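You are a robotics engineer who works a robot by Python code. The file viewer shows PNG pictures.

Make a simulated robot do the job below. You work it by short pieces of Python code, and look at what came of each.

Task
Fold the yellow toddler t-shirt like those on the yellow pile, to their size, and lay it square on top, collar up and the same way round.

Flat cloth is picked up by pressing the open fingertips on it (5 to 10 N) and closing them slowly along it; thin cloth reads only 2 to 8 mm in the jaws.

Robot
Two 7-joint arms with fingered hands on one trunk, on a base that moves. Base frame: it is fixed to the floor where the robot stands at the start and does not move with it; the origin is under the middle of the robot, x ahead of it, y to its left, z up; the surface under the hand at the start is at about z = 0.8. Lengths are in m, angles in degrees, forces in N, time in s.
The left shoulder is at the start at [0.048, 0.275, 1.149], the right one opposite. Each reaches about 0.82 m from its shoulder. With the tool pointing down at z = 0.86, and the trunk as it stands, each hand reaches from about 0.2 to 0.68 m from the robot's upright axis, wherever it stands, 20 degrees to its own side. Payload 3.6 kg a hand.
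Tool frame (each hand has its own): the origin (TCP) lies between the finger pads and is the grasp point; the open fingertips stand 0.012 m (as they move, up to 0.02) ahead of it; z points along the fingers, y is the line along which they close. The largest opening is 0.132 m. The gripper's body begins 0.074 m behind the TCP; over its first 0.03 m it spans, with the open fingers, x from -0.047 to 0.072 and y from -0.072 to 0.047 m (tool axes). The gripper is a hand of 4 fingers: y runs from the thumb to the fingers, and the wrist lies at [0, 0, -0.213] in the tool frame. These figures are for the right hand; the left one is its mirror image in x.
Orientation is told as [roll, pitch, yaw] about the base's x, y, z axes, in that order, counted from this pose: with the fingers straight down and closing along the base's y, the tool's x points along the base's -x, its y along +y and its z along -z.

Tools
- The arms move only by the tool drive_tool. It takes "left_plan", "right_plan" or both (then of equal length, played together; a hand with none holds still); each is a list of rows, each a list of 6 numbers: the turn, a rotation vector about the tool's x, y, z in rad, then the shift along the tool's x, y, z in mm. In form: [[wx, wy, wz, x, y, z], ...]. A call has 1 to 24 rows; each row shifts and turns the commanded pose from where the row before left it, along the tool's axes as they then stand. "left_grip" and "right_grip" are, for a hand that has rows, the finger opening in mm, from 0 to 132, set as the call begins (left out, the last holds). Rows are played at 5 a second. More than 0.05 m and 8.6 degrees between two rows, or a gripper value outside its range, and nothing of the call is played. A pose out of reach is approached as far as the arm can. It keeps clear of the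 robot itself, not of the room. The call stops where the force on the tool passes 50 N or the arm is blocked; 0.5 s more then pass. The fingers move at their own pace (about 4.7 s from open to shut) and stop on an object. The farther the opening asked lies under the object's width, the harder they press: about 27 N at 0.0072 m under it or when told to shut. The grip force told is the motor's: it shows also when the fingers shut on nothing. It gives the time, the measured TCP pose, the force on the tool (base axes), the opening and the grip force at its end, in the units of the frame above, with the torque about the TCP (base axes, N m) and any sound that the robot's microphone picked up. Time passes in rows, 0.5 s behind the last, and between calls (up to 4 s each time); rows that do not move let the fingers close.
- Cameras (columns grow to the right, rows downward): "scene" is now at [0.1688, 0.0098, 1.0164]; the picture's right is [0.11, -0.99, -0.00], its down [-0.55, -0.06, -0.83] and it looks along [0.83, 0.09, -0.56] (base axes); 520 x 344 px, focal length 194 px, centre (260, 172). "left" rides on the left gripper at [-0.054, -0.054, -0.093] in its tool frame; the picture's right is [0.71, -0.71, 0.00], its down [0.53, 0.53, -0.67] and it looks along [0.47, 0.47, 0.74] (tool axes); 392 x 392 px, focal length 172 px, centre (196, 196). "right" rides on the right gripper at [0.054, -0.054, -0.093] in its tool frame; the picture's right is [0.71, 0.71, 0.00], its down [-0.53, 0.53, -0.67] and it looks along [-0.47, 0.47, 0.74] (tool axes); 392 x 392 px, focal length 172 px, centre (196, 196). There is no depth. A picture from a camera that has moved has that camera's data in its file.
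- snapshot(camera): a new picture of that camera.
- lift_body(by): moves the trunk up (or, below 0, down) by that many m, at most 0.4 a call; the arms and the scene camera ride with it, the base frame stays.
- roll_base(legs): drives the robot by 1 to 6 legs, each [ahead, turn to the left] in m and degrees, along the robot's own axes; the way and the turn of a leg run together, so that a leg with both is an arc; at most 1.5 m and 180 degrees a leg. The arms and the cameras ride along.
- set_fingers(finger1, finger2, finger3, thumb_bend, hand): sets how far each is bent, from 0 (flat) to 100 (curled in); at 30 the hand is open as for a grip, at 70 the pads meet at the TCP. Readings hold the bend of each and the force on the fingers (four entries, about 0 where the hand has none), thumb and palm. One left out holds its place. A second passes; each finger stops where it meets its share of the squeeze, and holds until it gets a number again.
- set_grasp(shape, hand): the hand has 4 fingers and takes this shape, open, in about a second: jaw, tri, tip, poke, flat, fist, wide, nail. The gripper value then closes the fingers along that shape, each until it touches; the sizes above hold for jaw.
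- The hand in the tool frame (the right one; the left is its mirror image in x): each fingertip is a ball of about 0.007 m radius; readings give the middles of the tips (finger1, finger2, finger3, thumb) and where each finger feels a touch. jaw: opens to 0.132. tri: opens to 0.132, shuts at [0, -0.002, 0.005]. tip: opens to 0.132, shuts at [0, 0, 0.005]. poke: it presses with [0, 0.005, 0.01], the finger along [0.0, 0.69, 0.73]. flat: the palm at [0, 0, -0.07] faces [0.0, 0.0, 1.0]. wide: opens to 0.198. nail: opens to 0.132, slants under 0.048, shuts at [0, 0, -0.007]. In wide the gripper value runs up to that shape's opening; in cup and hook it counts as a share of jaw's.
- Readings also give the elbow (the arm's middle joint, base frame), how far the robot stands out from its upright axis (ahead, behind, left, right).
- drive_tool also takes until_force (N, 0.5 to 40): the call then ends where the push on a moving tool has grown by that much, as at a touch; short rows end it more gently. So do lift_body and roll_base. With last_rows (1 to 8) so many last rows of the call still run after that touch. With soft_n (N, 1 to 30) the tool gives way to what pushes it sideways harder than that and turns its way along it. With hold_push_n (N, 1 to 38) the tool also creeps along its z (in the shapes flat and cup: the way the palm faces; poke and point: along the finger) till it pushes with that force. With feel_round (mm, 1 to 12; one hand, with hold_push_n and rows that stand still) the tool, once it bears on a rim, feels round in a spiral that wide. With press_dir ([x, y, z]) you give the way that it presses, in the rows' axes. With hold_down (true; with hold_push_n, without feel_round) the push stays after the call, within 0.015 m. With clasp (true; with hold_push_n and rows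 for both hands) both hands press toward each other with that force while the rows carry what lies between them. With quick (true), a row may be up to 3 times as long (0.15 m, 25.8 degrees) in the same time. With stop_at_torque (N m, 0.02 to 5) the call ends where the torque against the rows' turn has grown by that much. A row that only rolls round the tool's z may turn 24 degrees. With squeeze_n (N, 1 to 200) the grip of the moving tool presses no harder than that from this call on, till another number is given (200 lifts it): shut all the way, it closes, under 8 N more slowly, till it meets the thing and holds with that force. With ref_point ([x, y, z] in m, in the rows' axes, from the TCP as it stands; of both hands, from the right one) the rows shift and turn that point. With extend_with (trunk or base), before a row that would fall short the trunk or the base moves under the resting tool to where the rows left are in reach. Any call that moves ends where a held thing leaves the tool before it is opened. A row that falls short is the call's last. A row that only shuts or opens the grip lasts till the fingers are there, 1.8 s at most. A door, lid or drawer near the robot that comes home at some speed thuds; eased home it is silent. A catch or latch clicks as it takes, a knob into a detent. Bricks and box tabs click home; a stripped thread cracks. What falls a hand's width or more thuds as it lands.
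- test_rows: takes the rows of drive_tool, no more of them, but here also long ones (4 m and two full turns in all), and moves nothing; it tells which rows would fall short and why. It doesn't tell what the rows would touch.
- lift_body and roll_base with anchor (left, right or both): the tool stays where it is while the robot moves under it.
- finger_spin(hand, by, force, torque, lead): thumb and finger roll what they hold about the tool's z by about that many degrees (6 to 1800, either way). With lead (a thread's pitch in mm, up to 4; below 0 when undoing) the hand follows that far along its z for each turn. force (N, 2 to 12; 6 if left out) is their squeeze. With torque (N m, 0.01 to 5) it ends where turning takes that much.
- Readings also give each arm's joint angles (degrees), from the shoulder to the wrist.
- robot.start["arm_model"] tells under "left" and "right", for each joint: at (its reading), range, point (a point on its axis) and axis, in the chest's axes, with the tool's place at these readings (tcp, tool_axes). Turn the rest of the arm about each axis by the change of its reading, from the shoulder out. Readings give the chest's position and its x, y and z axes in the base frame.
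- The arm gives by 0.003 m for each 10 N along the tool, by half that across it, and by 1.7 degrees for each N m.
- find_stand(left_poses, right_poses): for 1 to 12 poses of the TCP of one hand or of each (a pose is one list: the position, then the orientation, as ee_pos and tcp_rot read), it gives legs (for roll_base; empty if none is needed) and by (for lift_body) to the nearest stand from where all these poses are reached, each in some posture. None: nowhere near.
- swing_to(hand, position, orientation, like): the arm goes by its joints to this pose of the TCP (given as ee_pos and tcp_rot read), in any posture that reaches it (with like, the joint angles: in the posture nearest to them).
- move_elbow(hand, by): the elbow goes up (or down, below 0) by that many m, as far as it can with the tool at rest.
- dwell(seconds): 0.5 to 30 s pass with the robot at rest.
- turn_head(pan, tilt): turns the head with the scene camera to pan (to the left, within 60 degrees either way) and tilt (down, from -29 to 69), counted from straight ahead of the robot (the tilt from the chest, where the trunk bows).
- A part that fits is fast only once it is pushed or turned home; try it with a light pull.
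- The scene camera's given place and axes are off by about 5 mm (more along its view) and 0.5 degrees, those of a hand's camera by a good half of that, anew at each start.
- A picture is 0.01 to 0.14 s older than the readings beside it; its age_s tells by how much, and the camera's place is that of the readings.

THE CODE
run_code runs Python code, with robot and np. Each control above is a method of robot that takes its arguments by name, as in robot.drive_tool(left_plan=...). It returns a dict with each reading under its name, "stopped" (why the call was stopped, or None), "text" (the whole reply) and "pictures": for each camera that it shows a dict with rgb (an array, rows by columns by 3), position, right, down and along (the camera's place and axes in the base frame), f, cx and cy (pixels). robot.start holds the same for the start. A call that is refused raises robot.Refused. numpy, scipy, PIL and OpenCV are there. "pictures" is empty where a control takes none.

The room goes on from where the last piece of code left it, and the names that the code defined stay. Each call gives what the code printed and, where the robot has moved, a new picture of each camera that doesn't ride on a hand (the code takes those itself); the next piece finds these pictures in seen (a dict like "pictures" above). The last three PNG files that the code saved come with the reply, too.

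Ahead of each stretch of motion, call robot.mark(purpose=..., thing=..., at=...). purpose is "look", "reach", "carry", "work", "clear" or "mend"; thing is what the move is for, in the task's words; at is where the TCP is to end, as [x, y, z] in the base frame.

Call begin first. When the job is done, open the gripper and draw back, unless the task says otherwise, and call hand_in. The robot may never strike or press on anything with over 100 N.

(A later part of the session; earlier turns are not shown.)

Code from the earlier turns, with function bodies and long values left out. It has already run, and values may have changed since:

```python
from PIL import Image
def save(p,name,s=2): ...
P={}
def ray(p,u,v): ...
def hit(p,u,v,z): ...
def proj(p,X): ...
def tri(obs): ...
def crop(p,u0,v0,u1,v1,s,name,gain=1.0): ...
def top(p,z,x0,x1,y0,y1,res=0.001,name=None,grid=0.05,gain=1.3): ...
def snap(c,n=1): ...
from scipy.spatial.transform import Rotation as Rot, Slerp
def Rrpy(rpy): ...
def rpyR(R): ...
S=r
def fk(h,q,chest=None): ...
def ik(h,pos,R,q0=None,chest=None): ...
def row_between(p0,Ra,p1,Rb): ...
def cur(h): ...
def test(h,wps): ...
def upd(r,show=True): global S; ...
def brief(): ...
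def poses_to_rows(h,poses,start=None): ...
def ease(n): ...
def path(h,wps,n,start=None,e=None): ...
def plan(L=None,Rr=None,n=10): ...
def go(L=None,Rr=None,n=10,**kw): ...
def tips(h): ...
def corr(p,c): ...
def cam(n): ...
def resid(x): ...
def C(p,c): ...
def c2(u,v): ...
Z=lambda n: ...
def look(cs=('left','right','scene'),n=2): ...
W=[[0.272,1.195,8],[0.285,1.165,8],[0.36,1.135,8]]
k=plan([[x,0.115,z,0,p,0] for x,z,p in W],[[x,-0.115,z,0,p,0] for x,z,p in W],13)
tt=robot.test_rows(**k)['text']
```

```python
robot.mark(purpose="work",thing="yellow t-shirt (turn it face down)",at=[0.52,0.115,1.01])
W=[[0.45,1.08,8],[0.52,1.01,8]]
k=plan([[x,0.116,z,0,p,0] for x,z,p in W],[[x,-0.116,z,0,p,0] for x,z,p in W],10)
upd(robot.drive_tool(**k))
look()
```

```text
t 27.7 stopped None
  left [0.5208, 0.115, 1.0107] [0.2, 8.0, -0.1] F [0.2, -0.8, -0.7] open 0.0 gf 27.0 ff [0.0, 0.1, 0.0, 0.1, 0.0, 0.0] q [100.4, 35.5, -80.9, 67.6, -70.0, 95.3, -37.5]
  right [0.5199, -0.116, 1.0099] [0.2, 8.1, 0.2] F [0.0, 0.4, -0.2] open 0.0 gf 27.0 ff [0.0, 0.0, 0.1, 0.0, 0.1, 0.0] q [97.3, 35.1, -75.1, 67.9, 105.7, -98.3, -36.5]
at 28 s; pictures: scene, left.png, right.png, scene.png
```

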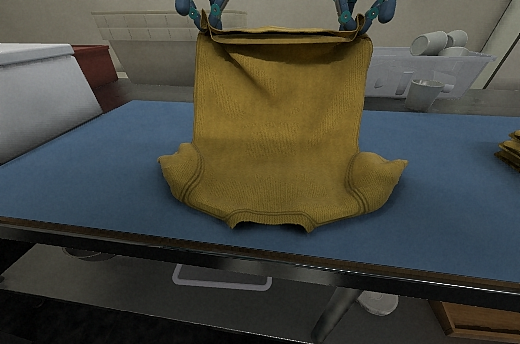

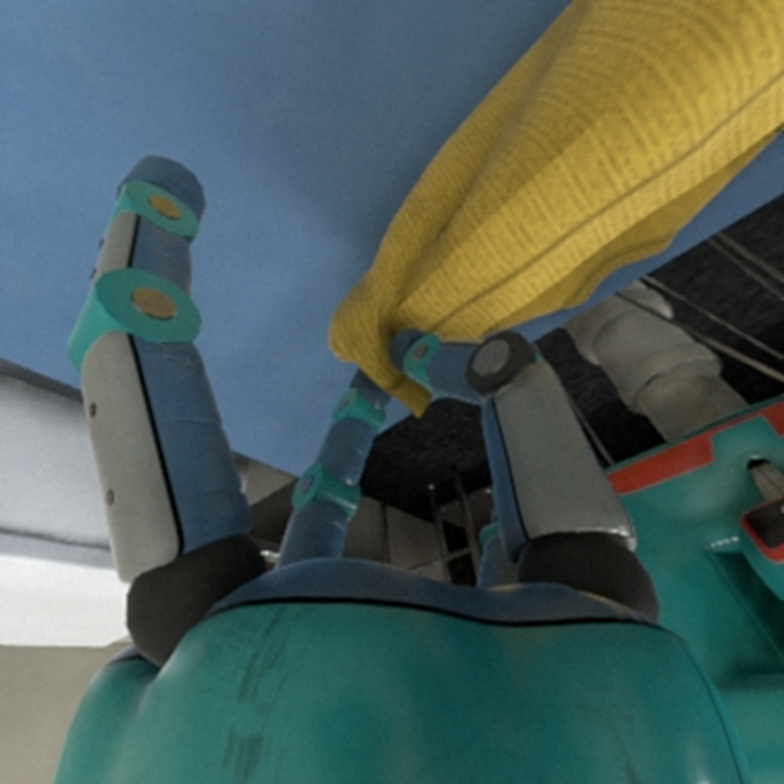

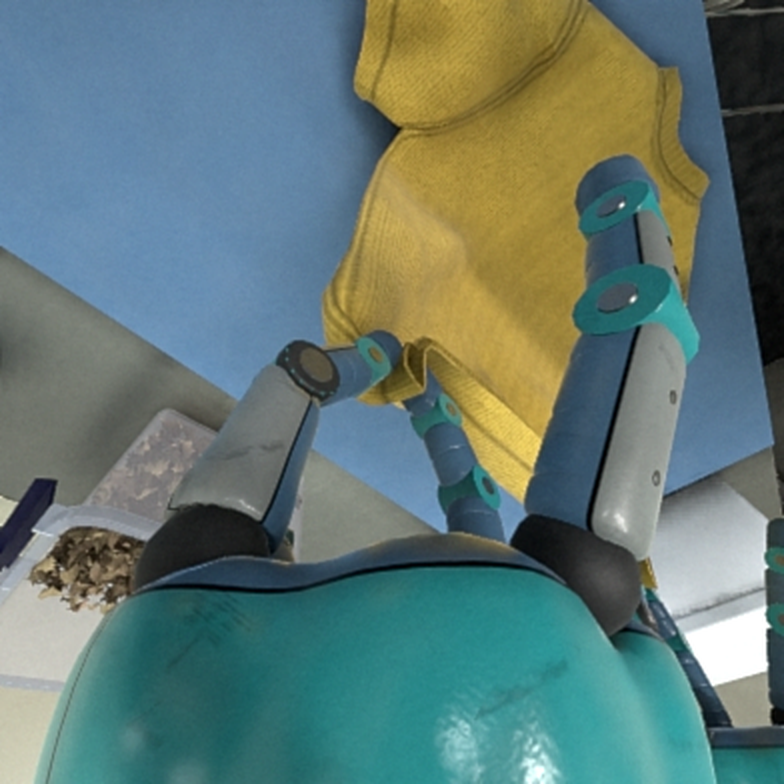

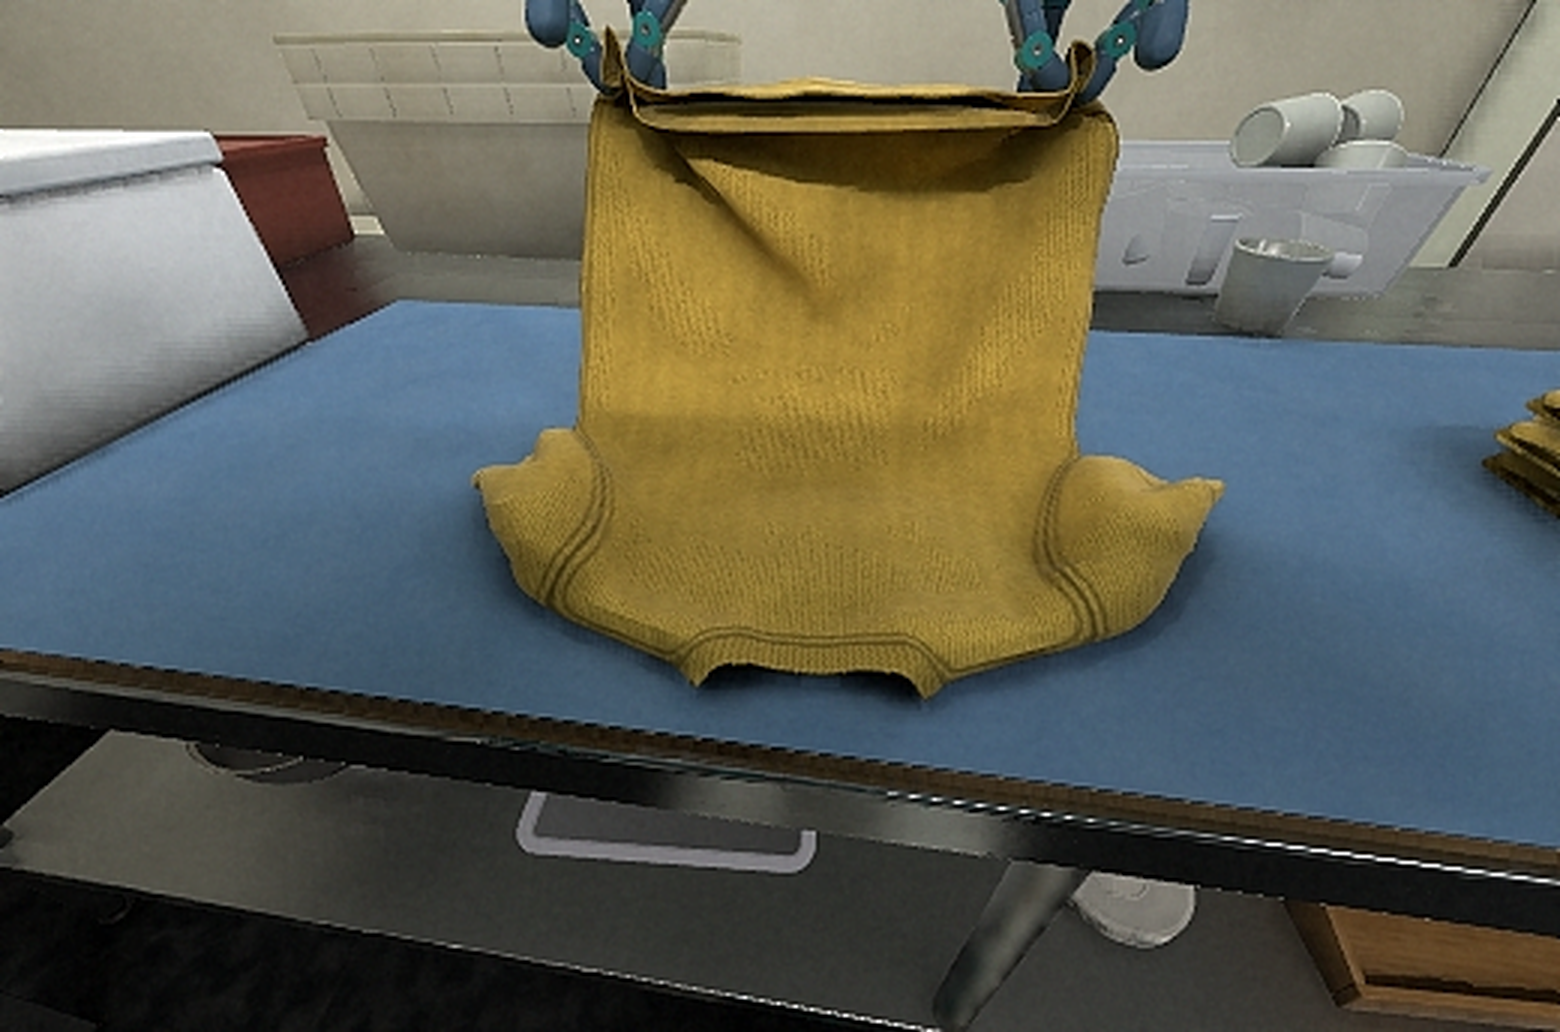

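```python
robot.mark(purpose="work",thing="yellow t-shirt (turn it face down)",at=[0.615,0.116,0.89])
W=[[0.575,0.95,5],[0.615,0.89,0]]
k=plan([[x,0.116,z,0,p,0] for x,z,p in W],[[x,-0.116,z,0,p,0] for x,z,p in W],9)
tt=robot.test_rows(**k)['text'];print(tt)
if 'short' not in tt:
    upd(robot.drive_tool(**k))
    look()
```

```text
every row is in reach
left fingertips at the last pose, as now bent (base frame): [[0.69, 0.116, 0.886], [0.615, 0.12, 0.883], [0.532, 0.115, 0.889], [0.615, 0.108, 0.885]]
right fingertips at the last pose, as now bent (base frame): [[0.539, -0.116, 0.886], [0.615, -0.107, 0.885], [0.69, -0.116, 0.886], [0.615, -0.12, 0.884]]
t 30.3 stopped None
  left [0.6148, 0.1155, 0.8897] [-0.2, 0.0, 0.1] F [-0.4, -0.8, -0.2] open 0.0 gf 27.1 ff [0.1, 0.0, 0.1, 0.1, 0.0, 0.0] q [91.5, 18.8, -85.4, 36.1, -79.8, 82.3, -55.6]
  right [0.6142, -0.1167, 0.8897] [-0.3, 0.0, 0.0] F [0.0, 0.4, 0.1] open 0.0 gf 27.1 ff [0.0, 0.0, 0.1, 0.0, 0.1, 0.1] q [89.5, 18.5, -78.6, 36.2, 93.2, -84.9, -55.2]
at 30 s; pictures: scene, left.png, right.png, scene.png
```

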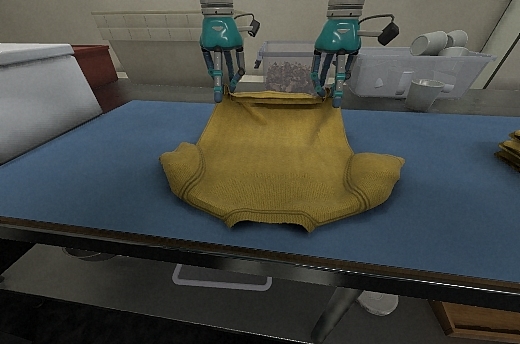

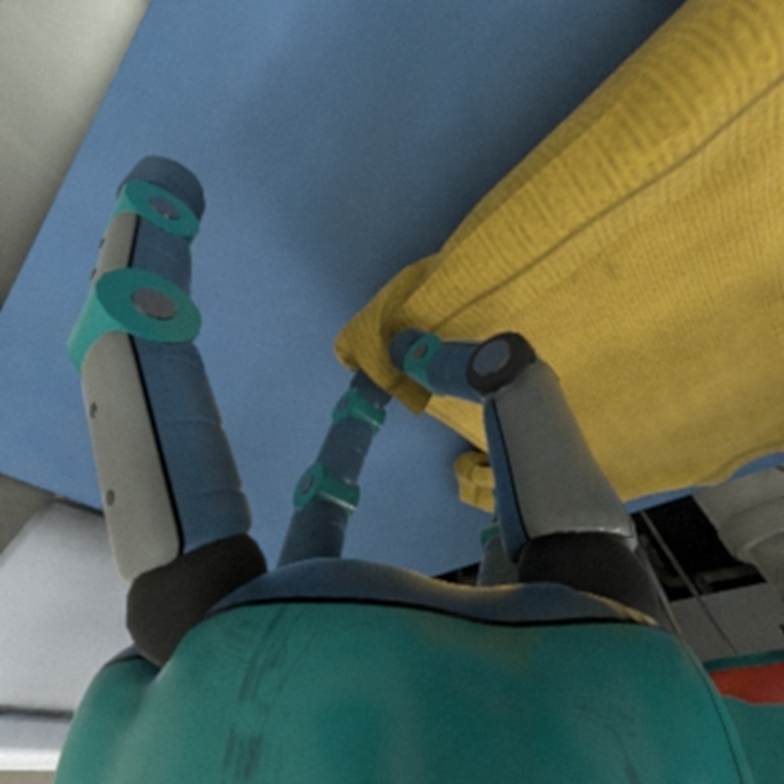

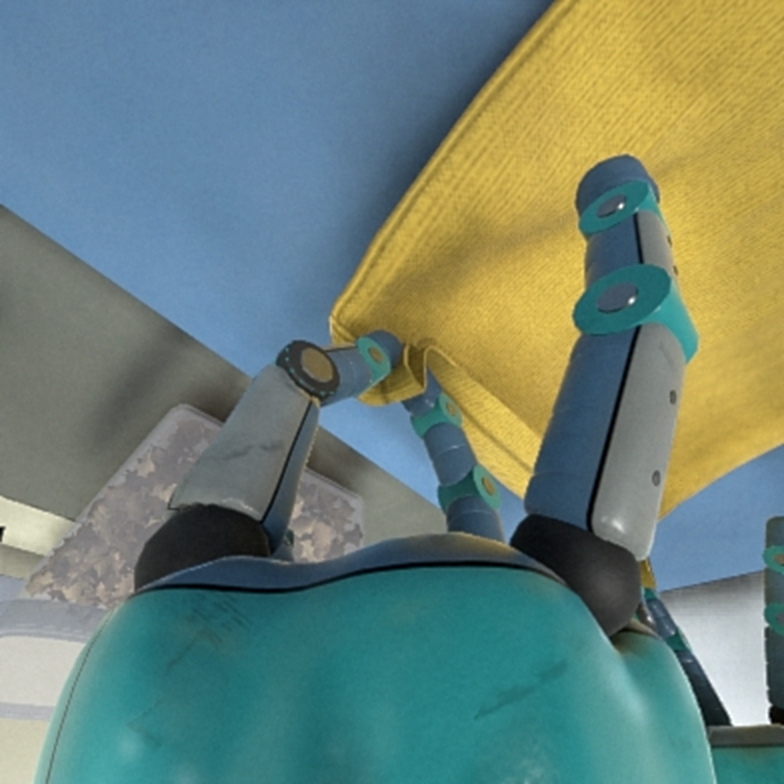

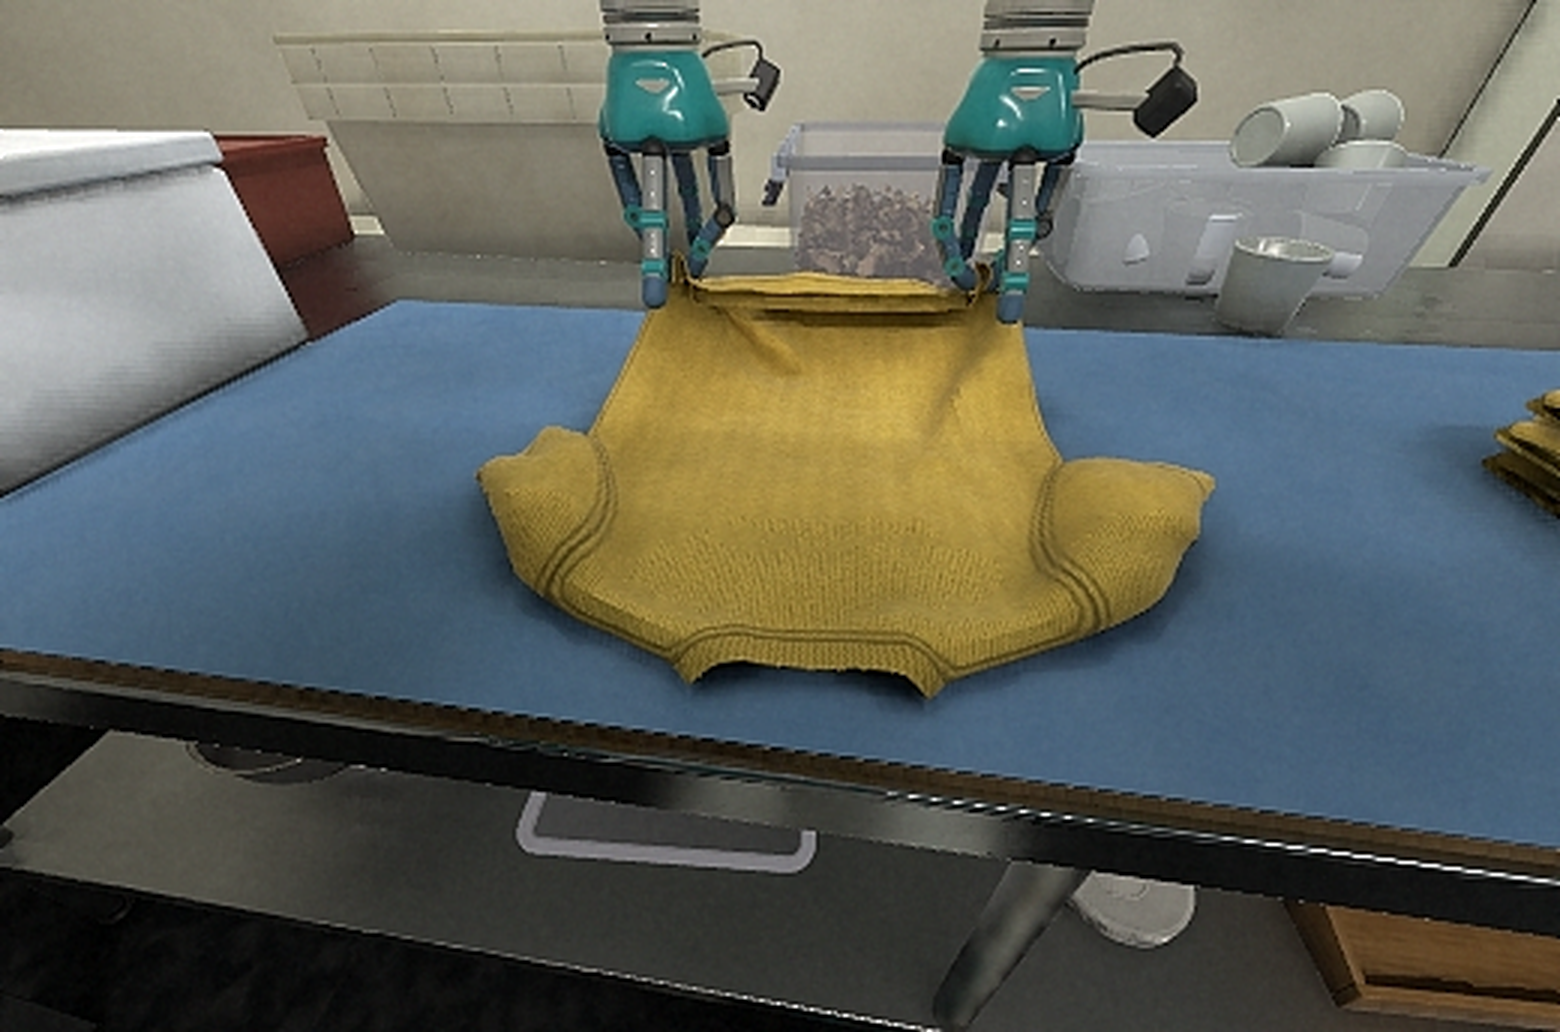

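```python
robot.mark(purpose="clear",thing="yellow t-shirt",at=[0.55,0.20,1.02])
pl=[cur('left')]*5+path('left',[[0.615,0.125,0.94,0,0,0],[0.55,0.20,1.02,0,0,0]],9)
pr=[cur('right')]*5+path('right',[[0.615,-0.125,0.94,0,0,0],[0.50,-0.22,1.04,0,0,0]],9)
upd(robot.drive_tool(left_plan=poses_to_rows('left',pl),right_plan=poses_to_rows('right',pr),left_grip=50,right_grip=50))
look()
```

```text
t 34.4 stopped None
  left [0.5502, 0.2002, 1.0204] [-0.3, 0.0, 0.2] F [-0.3, -0.6, -0.3] open 0.05 gf 0.2 ff [0.0, 0.1, 0.0, 0.0, 0.0, 0.0] q [99.9, 48.1, -83.1, 74.4, -74.1, 89.8, -43.6]
  right [0.4999, -0.22, 1.0402] [0.0, -0.1, -0.2] F [0.2, 0.3, 0.2] open 0.0504 gf 0.0 ff [0.1, 0.0, 0.0, 0.0, 0.0, 0.0] q [96.3, 57.0, -74.3, 90.1, 103.9, -94.6, -35.8]
at 34 s; pictures: scene, left.png, right.png, scene.png
```

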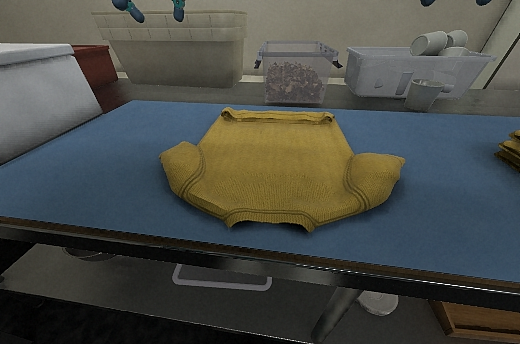

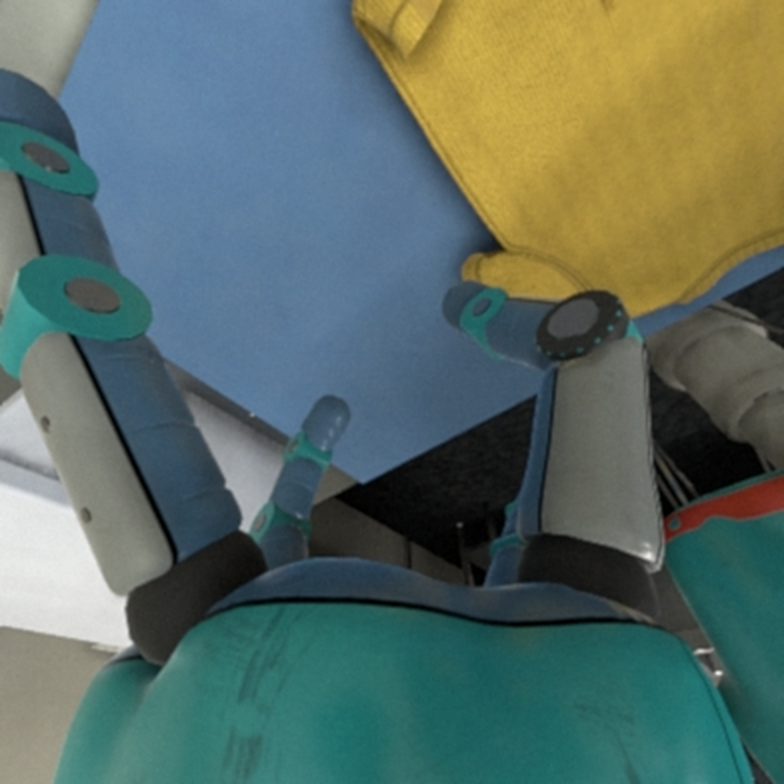

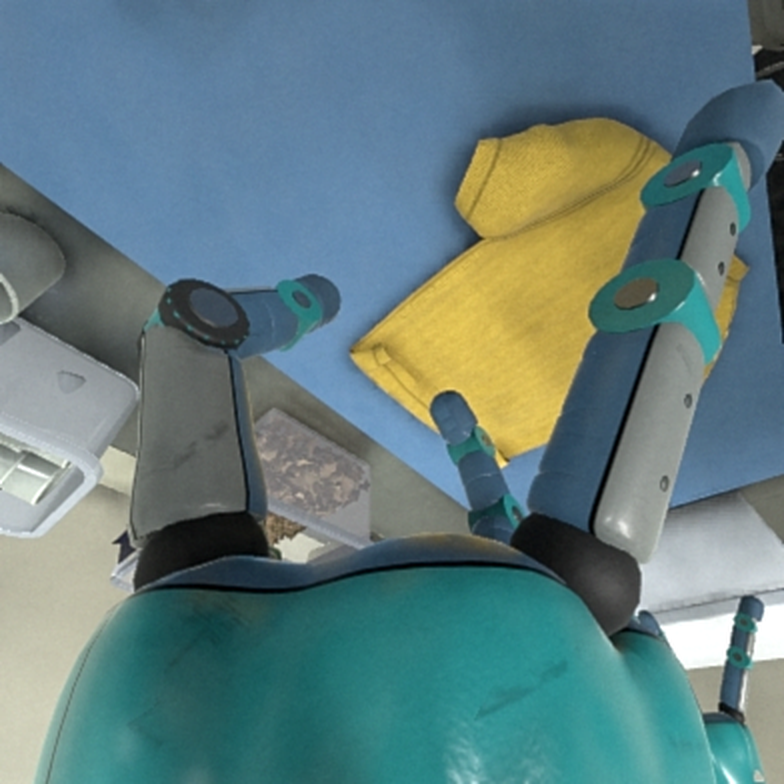

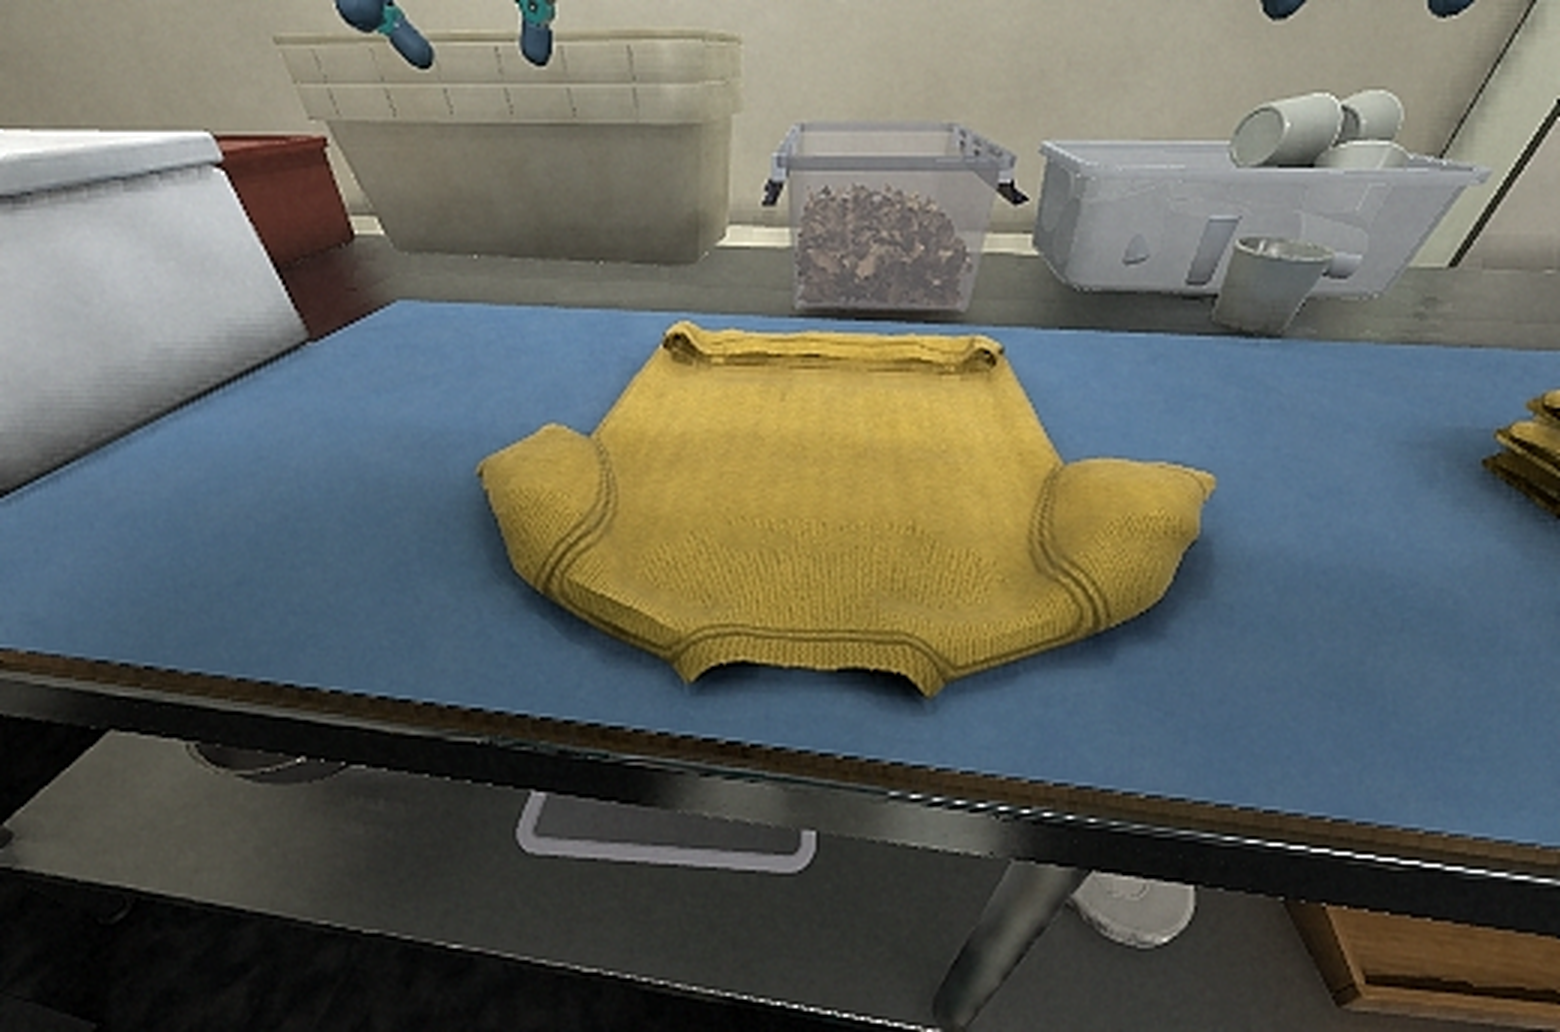

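```python
def multi(z,x0,x1,y0,y1,res,name,cs=('leftc','rightc','scenec')):
    ims=[top(P[c],z,x0,x1,y0,y1,res=res) for c in cs]
    Image.fromarray(np.hstack(ims)).save(name)
look(n=3)
multi(0.82,0.25,0.75,-0.28,0.28,0.0007,'a.png',('leftc','rightc'))
top(P['scenec'],0.82,0.25,0.75,-0.28,0.28,res=0.0006,name='b.png')
crop(P['scenec'],150,95,420,240,6,'c.png',1.4)
```

```text
at 34 s; pictures: a.png, b.png, c.png
```

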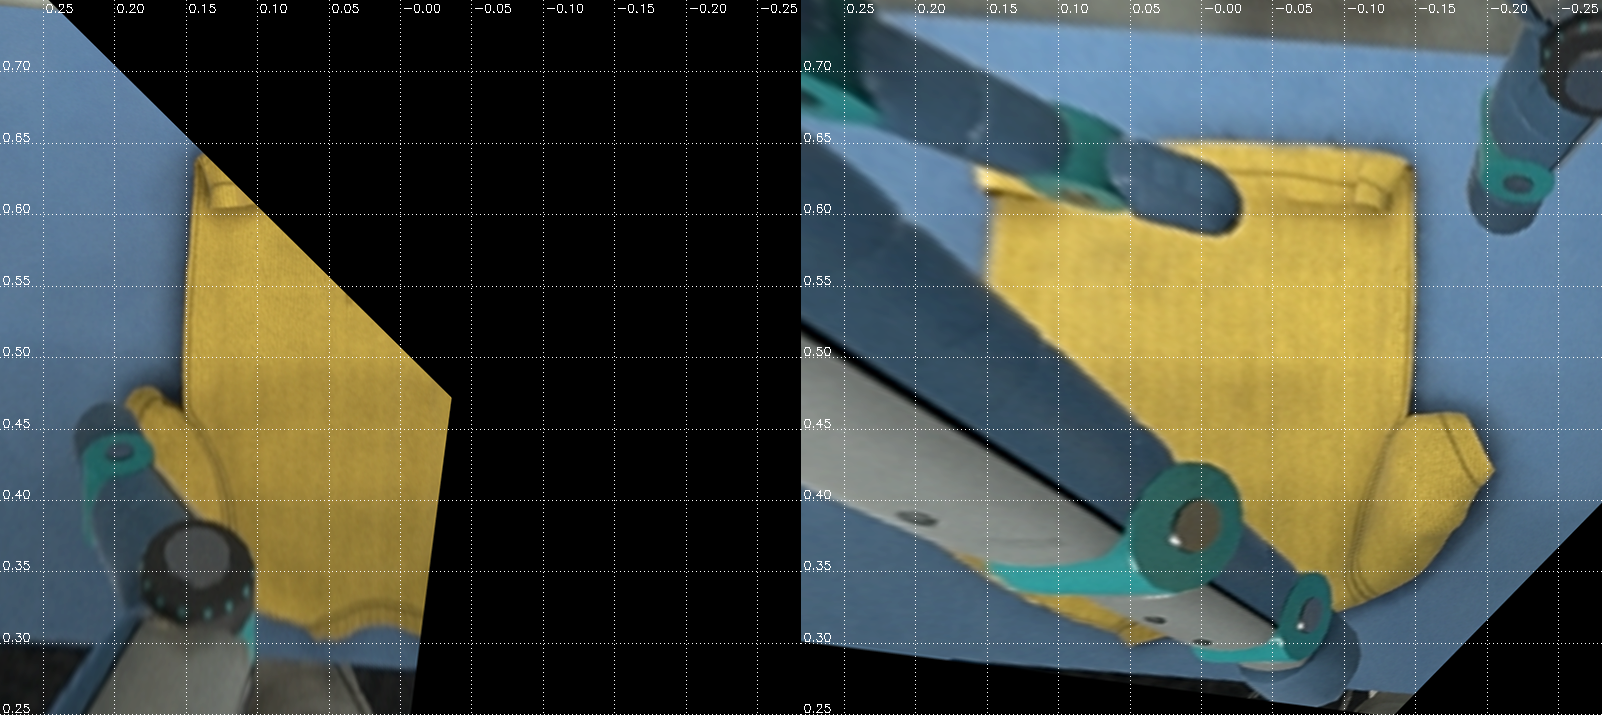

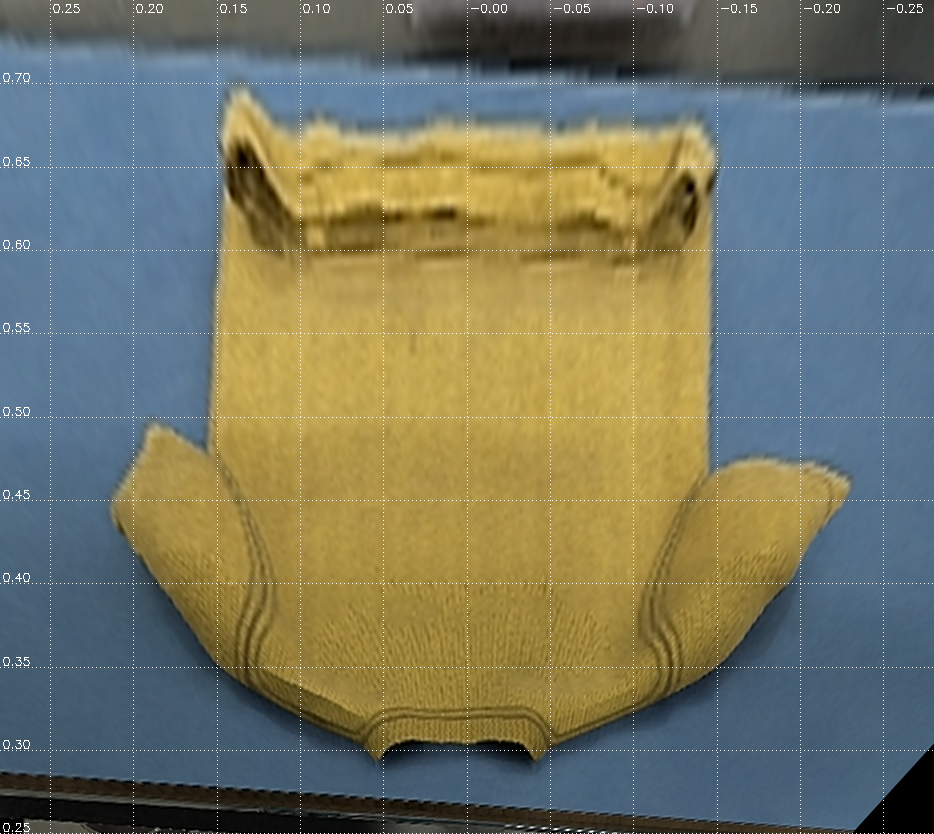

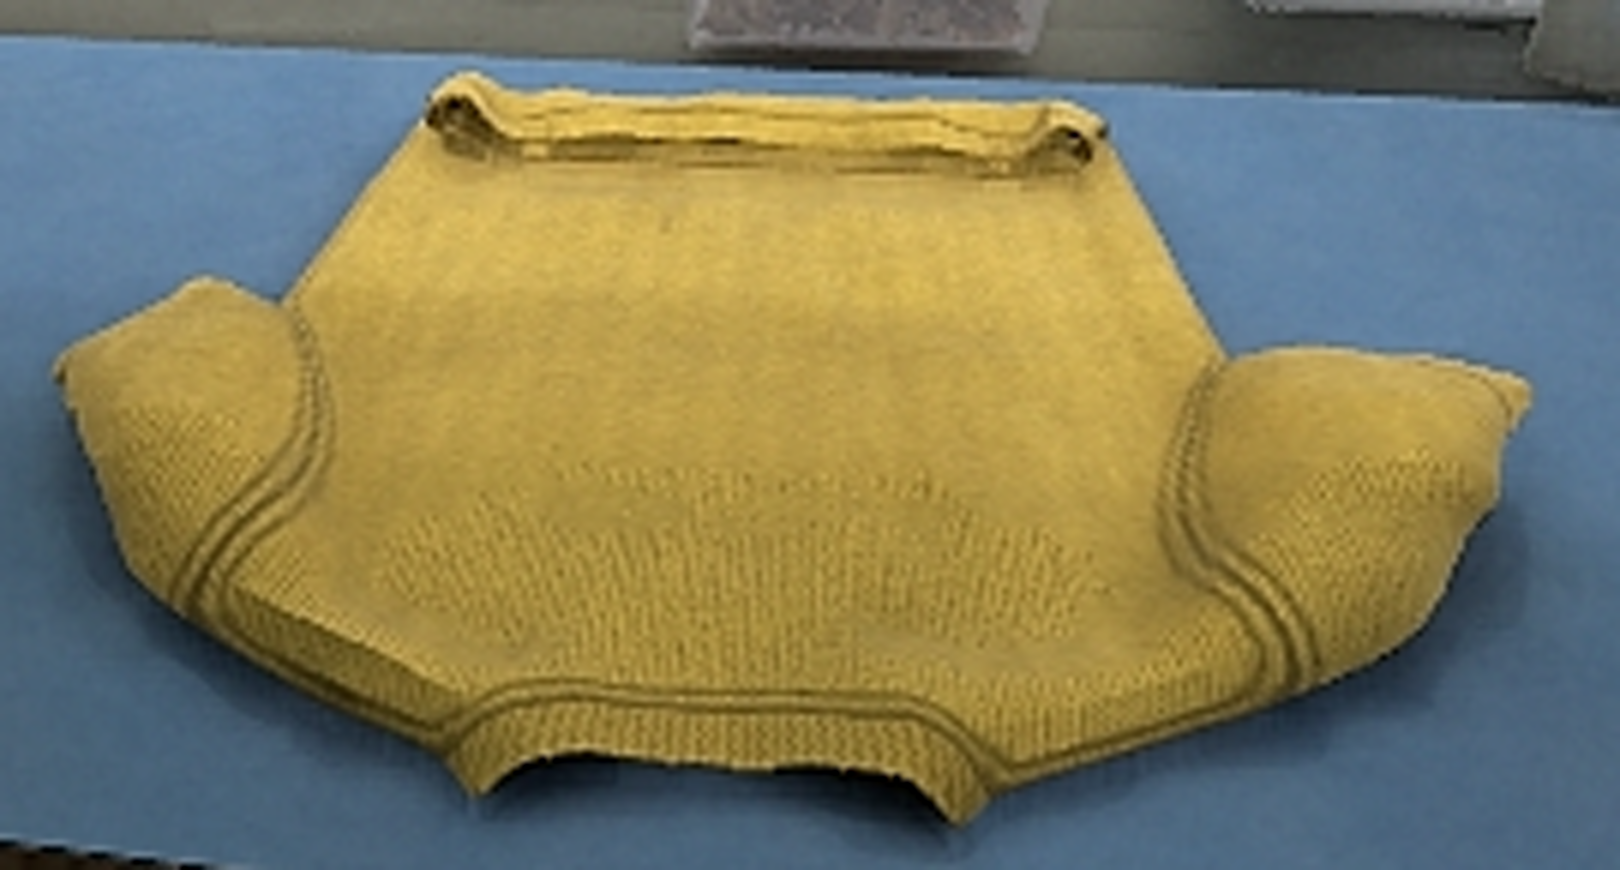

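```python
ps,pl_,pr_=P['scenec'],P['leftc'],P['rightc']
print('box bottom',hit(ps,797/3,309/3,0.80).round(3),hit(ps,965/3,316/3,0.80).round(3))
print('box corner',tri([(ps,965/3,316/3),(pr_,272/2,407/2)]))
print('rim',tri([(ps,1015/3,160/3),(C(P['scene2'],'scene'),372/3,212/3)]))
def sc(u,v): return 150+u/6,95+v/6
print('R tunnel mouth top',tri([(ps,*sc(1075,128)),(pr_,381/2,347/2)]))
print('L tunnel mouth top',tri([(ps,*sc(455,98)),(pl_,403/2,50/2)]))
crop(pl_,160,0,260,60,12,'a.png',1.3)
crop(pr_,165,150,265,240,10,'b.png',1.2)
crop(ps,210,100,345,130,12,'c.png',1.5)
```

```text
box bottom [0.795 0.034 0.8  ] [ 0.783 -0.145  0.8  ]
box corner (array([ 0.79958762, -0.14979759,  0.79363636]), [array([0.2, 0.3]), array([0.1, 0.4])])
rim (array([ 0.79050678, -0.16517626,  0.93748464]), [array([-0.1,  1.7]), array([-0.9, -1.7])])
R tunnel mouth top (array([ 0.60246281, -0.12802391,  0.83324262]), [array([1.6, 1.7]), array([0.5, 2.5])])
L tunnel mouth top (array([0.60981412, 0.12775664, 0.83974428]), [array([-2.1,  0.3]), array([ 2.3, -5.6])])
at 34 s; pictures: a.png, b.png, c.png
```

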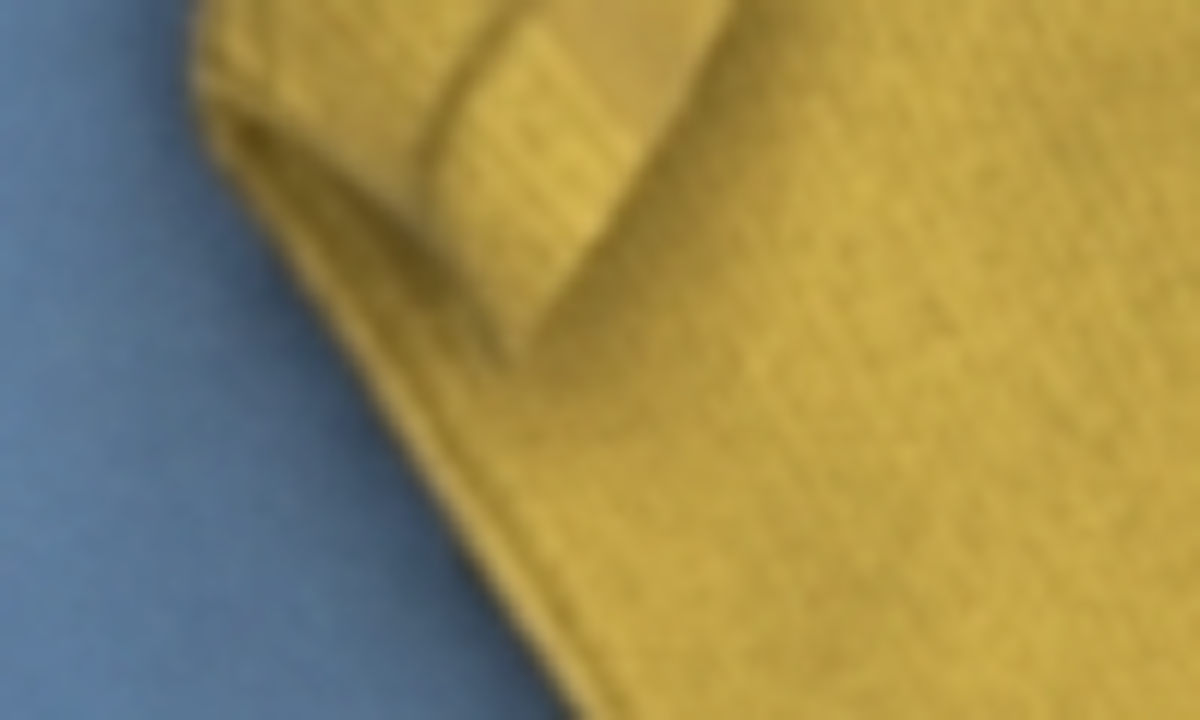

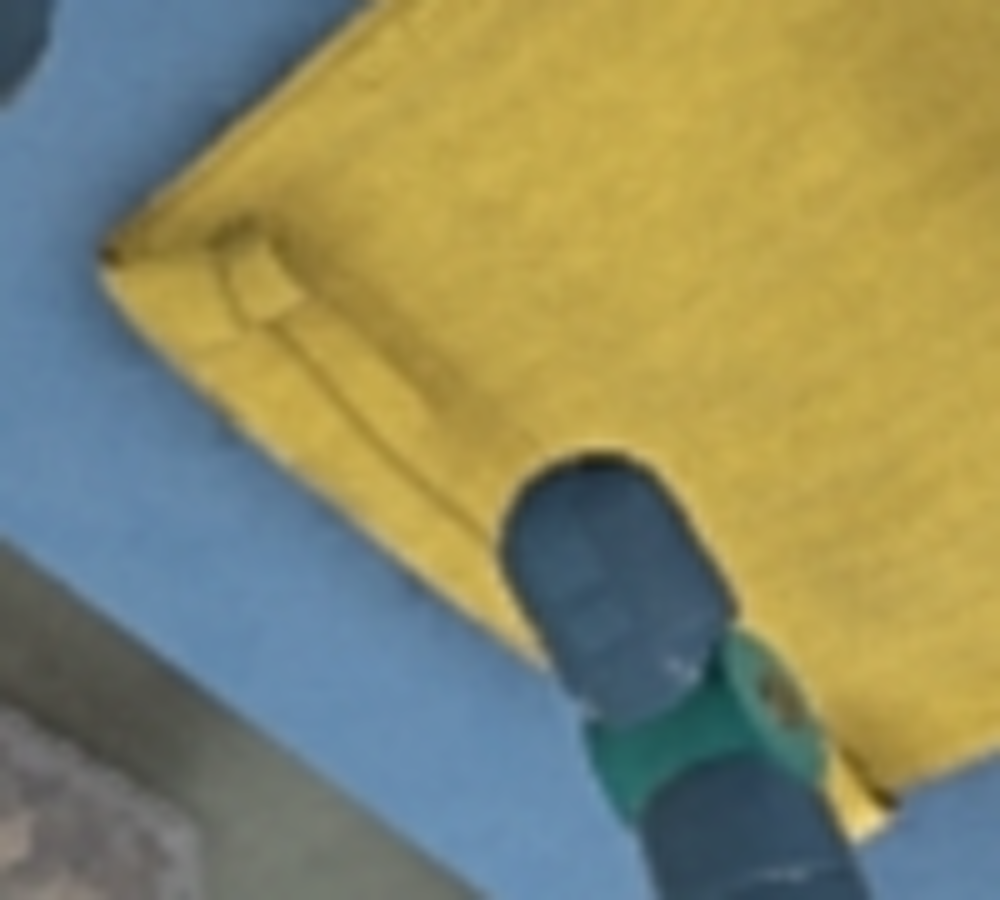

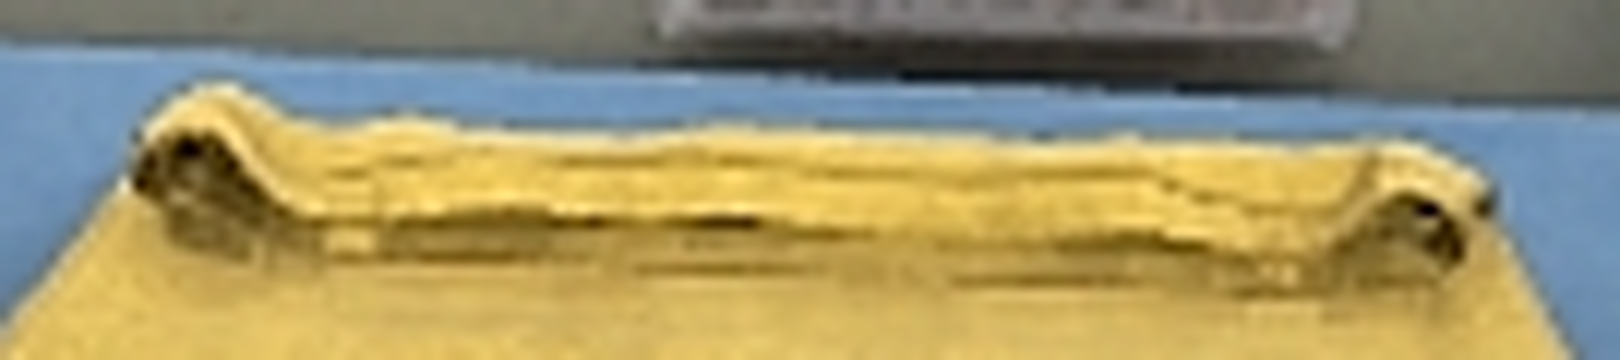

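```python
def ori(yaw,pitch=0,roll=0):
    # yaw first, then tilts about the base axes; pitch<0: fingers point ahead; roll>0: fingers point to +y
    R=Rot.from_euler('y',pitch,degrees=True).as_matrix()@Rot.from_euler('x',roll,degrees=True).as_matrix()@Rrpy([0,0,yaw])
    return list(rpyR(R))
robot.mark(purpose="mend",thing="yellow t-shirt's turned-back hem",at=[0.57,0.125,0.85])
upd(robot.set_grasp(shape='poke',hand='left'),False)
upd(robot.set_grasp(shape='poke',hand='right'),False)
print(S['left_fingertips'],S['left_bend'],S['right_fingertips'],S['right_bend'])
oL=ori(-90,-28);oR=ori(-90,-28)
k=plan([[0.555,0.15,0.93,*ori(-60,-18)],[0.565,0.128,0.85,*oL]],[[0.54,-0.16,0.94,*ori(-60,-18)],[0.565,-0.124,0.85,*oR]],15)
print(robot.test_rows(**k)['text'])
```

```text
[[-0.0187, 0.0002, -0.027], [0.0003, 0.0208, -0.0261], [0.0186, 0.0005, -0.0269], [-0.0002, 0.0001, 0.0054]] [77.0, 76.0, 77.0, 90.0] [[0.0192, -0.0004, -0.0234], [-0.0002, 0.0171, -0.0245], [-0.0177, 0.0007, -0.0242], [0.0, 0.002, 0.0046]] [76.0, 77.0, 77.0, 92.0]
every row is in reach
left fingertips at the last pose, as now bent (base frame): [[0.552, 0.109, 0.874], [0.57, 0.128, 0.883], [0.552, 0.147, 0.874], [0.567, 0.128, 0.846]]
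right fingertips at the last pose, as now bent (base frame): [[0.554, -0.105, 0.872], [0.569, -0.123, 0.881], [0.554, -0.14, 0.873], [0.569, -0.123, 0.847]]
at 38 s; pictures: scene
```

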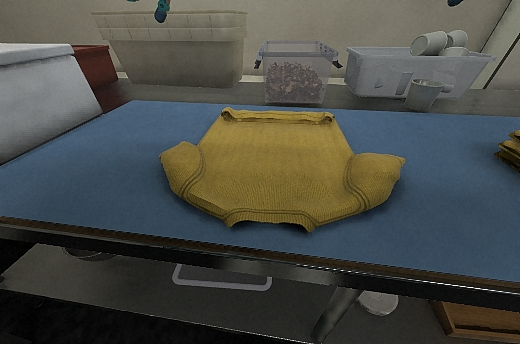

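```python
oL=ori(-90,-20);oR=ori(-90,-20)
k=plan([[0.555,0.15,0.93,*ori(-60,-13)],[0.572,0.127,0.838,*oL]],[[0.54,-0.16,0.94,*ori(-60,-13)],[0.572,-0.122,0.838,*oR]],15)
upd(robot.drive_tool(**k))
look()
```

```text
t 41.1 stopped None
  left [0.5722, 0.1269, 0.8382] [20.2, 0.0, -90.3] F [0.2, -0.3, 0.0] open 0.0 gf 0.0 ff [0.0, 0.0, 0.1, 0.0, 0.0, 0.0] q [86.8, 37.0, -92.0, 84.3, -107.5, 62.4, -108.2]
  right [0.5723, -0.1209, 0.8383] [20.1, 0.4, -90.0] F [-0.2, 0.2, 0.7] open 0.0 gf 0.0 ff [0.1, 0.1, 0.0, 0.1, 0.1, 0.1] q [83.0, 36.2, -86.0, 83.7, 69.2, -66.3, 70.7]
at 41 s; pictures: scene, left.png, right.png, scene.png
```

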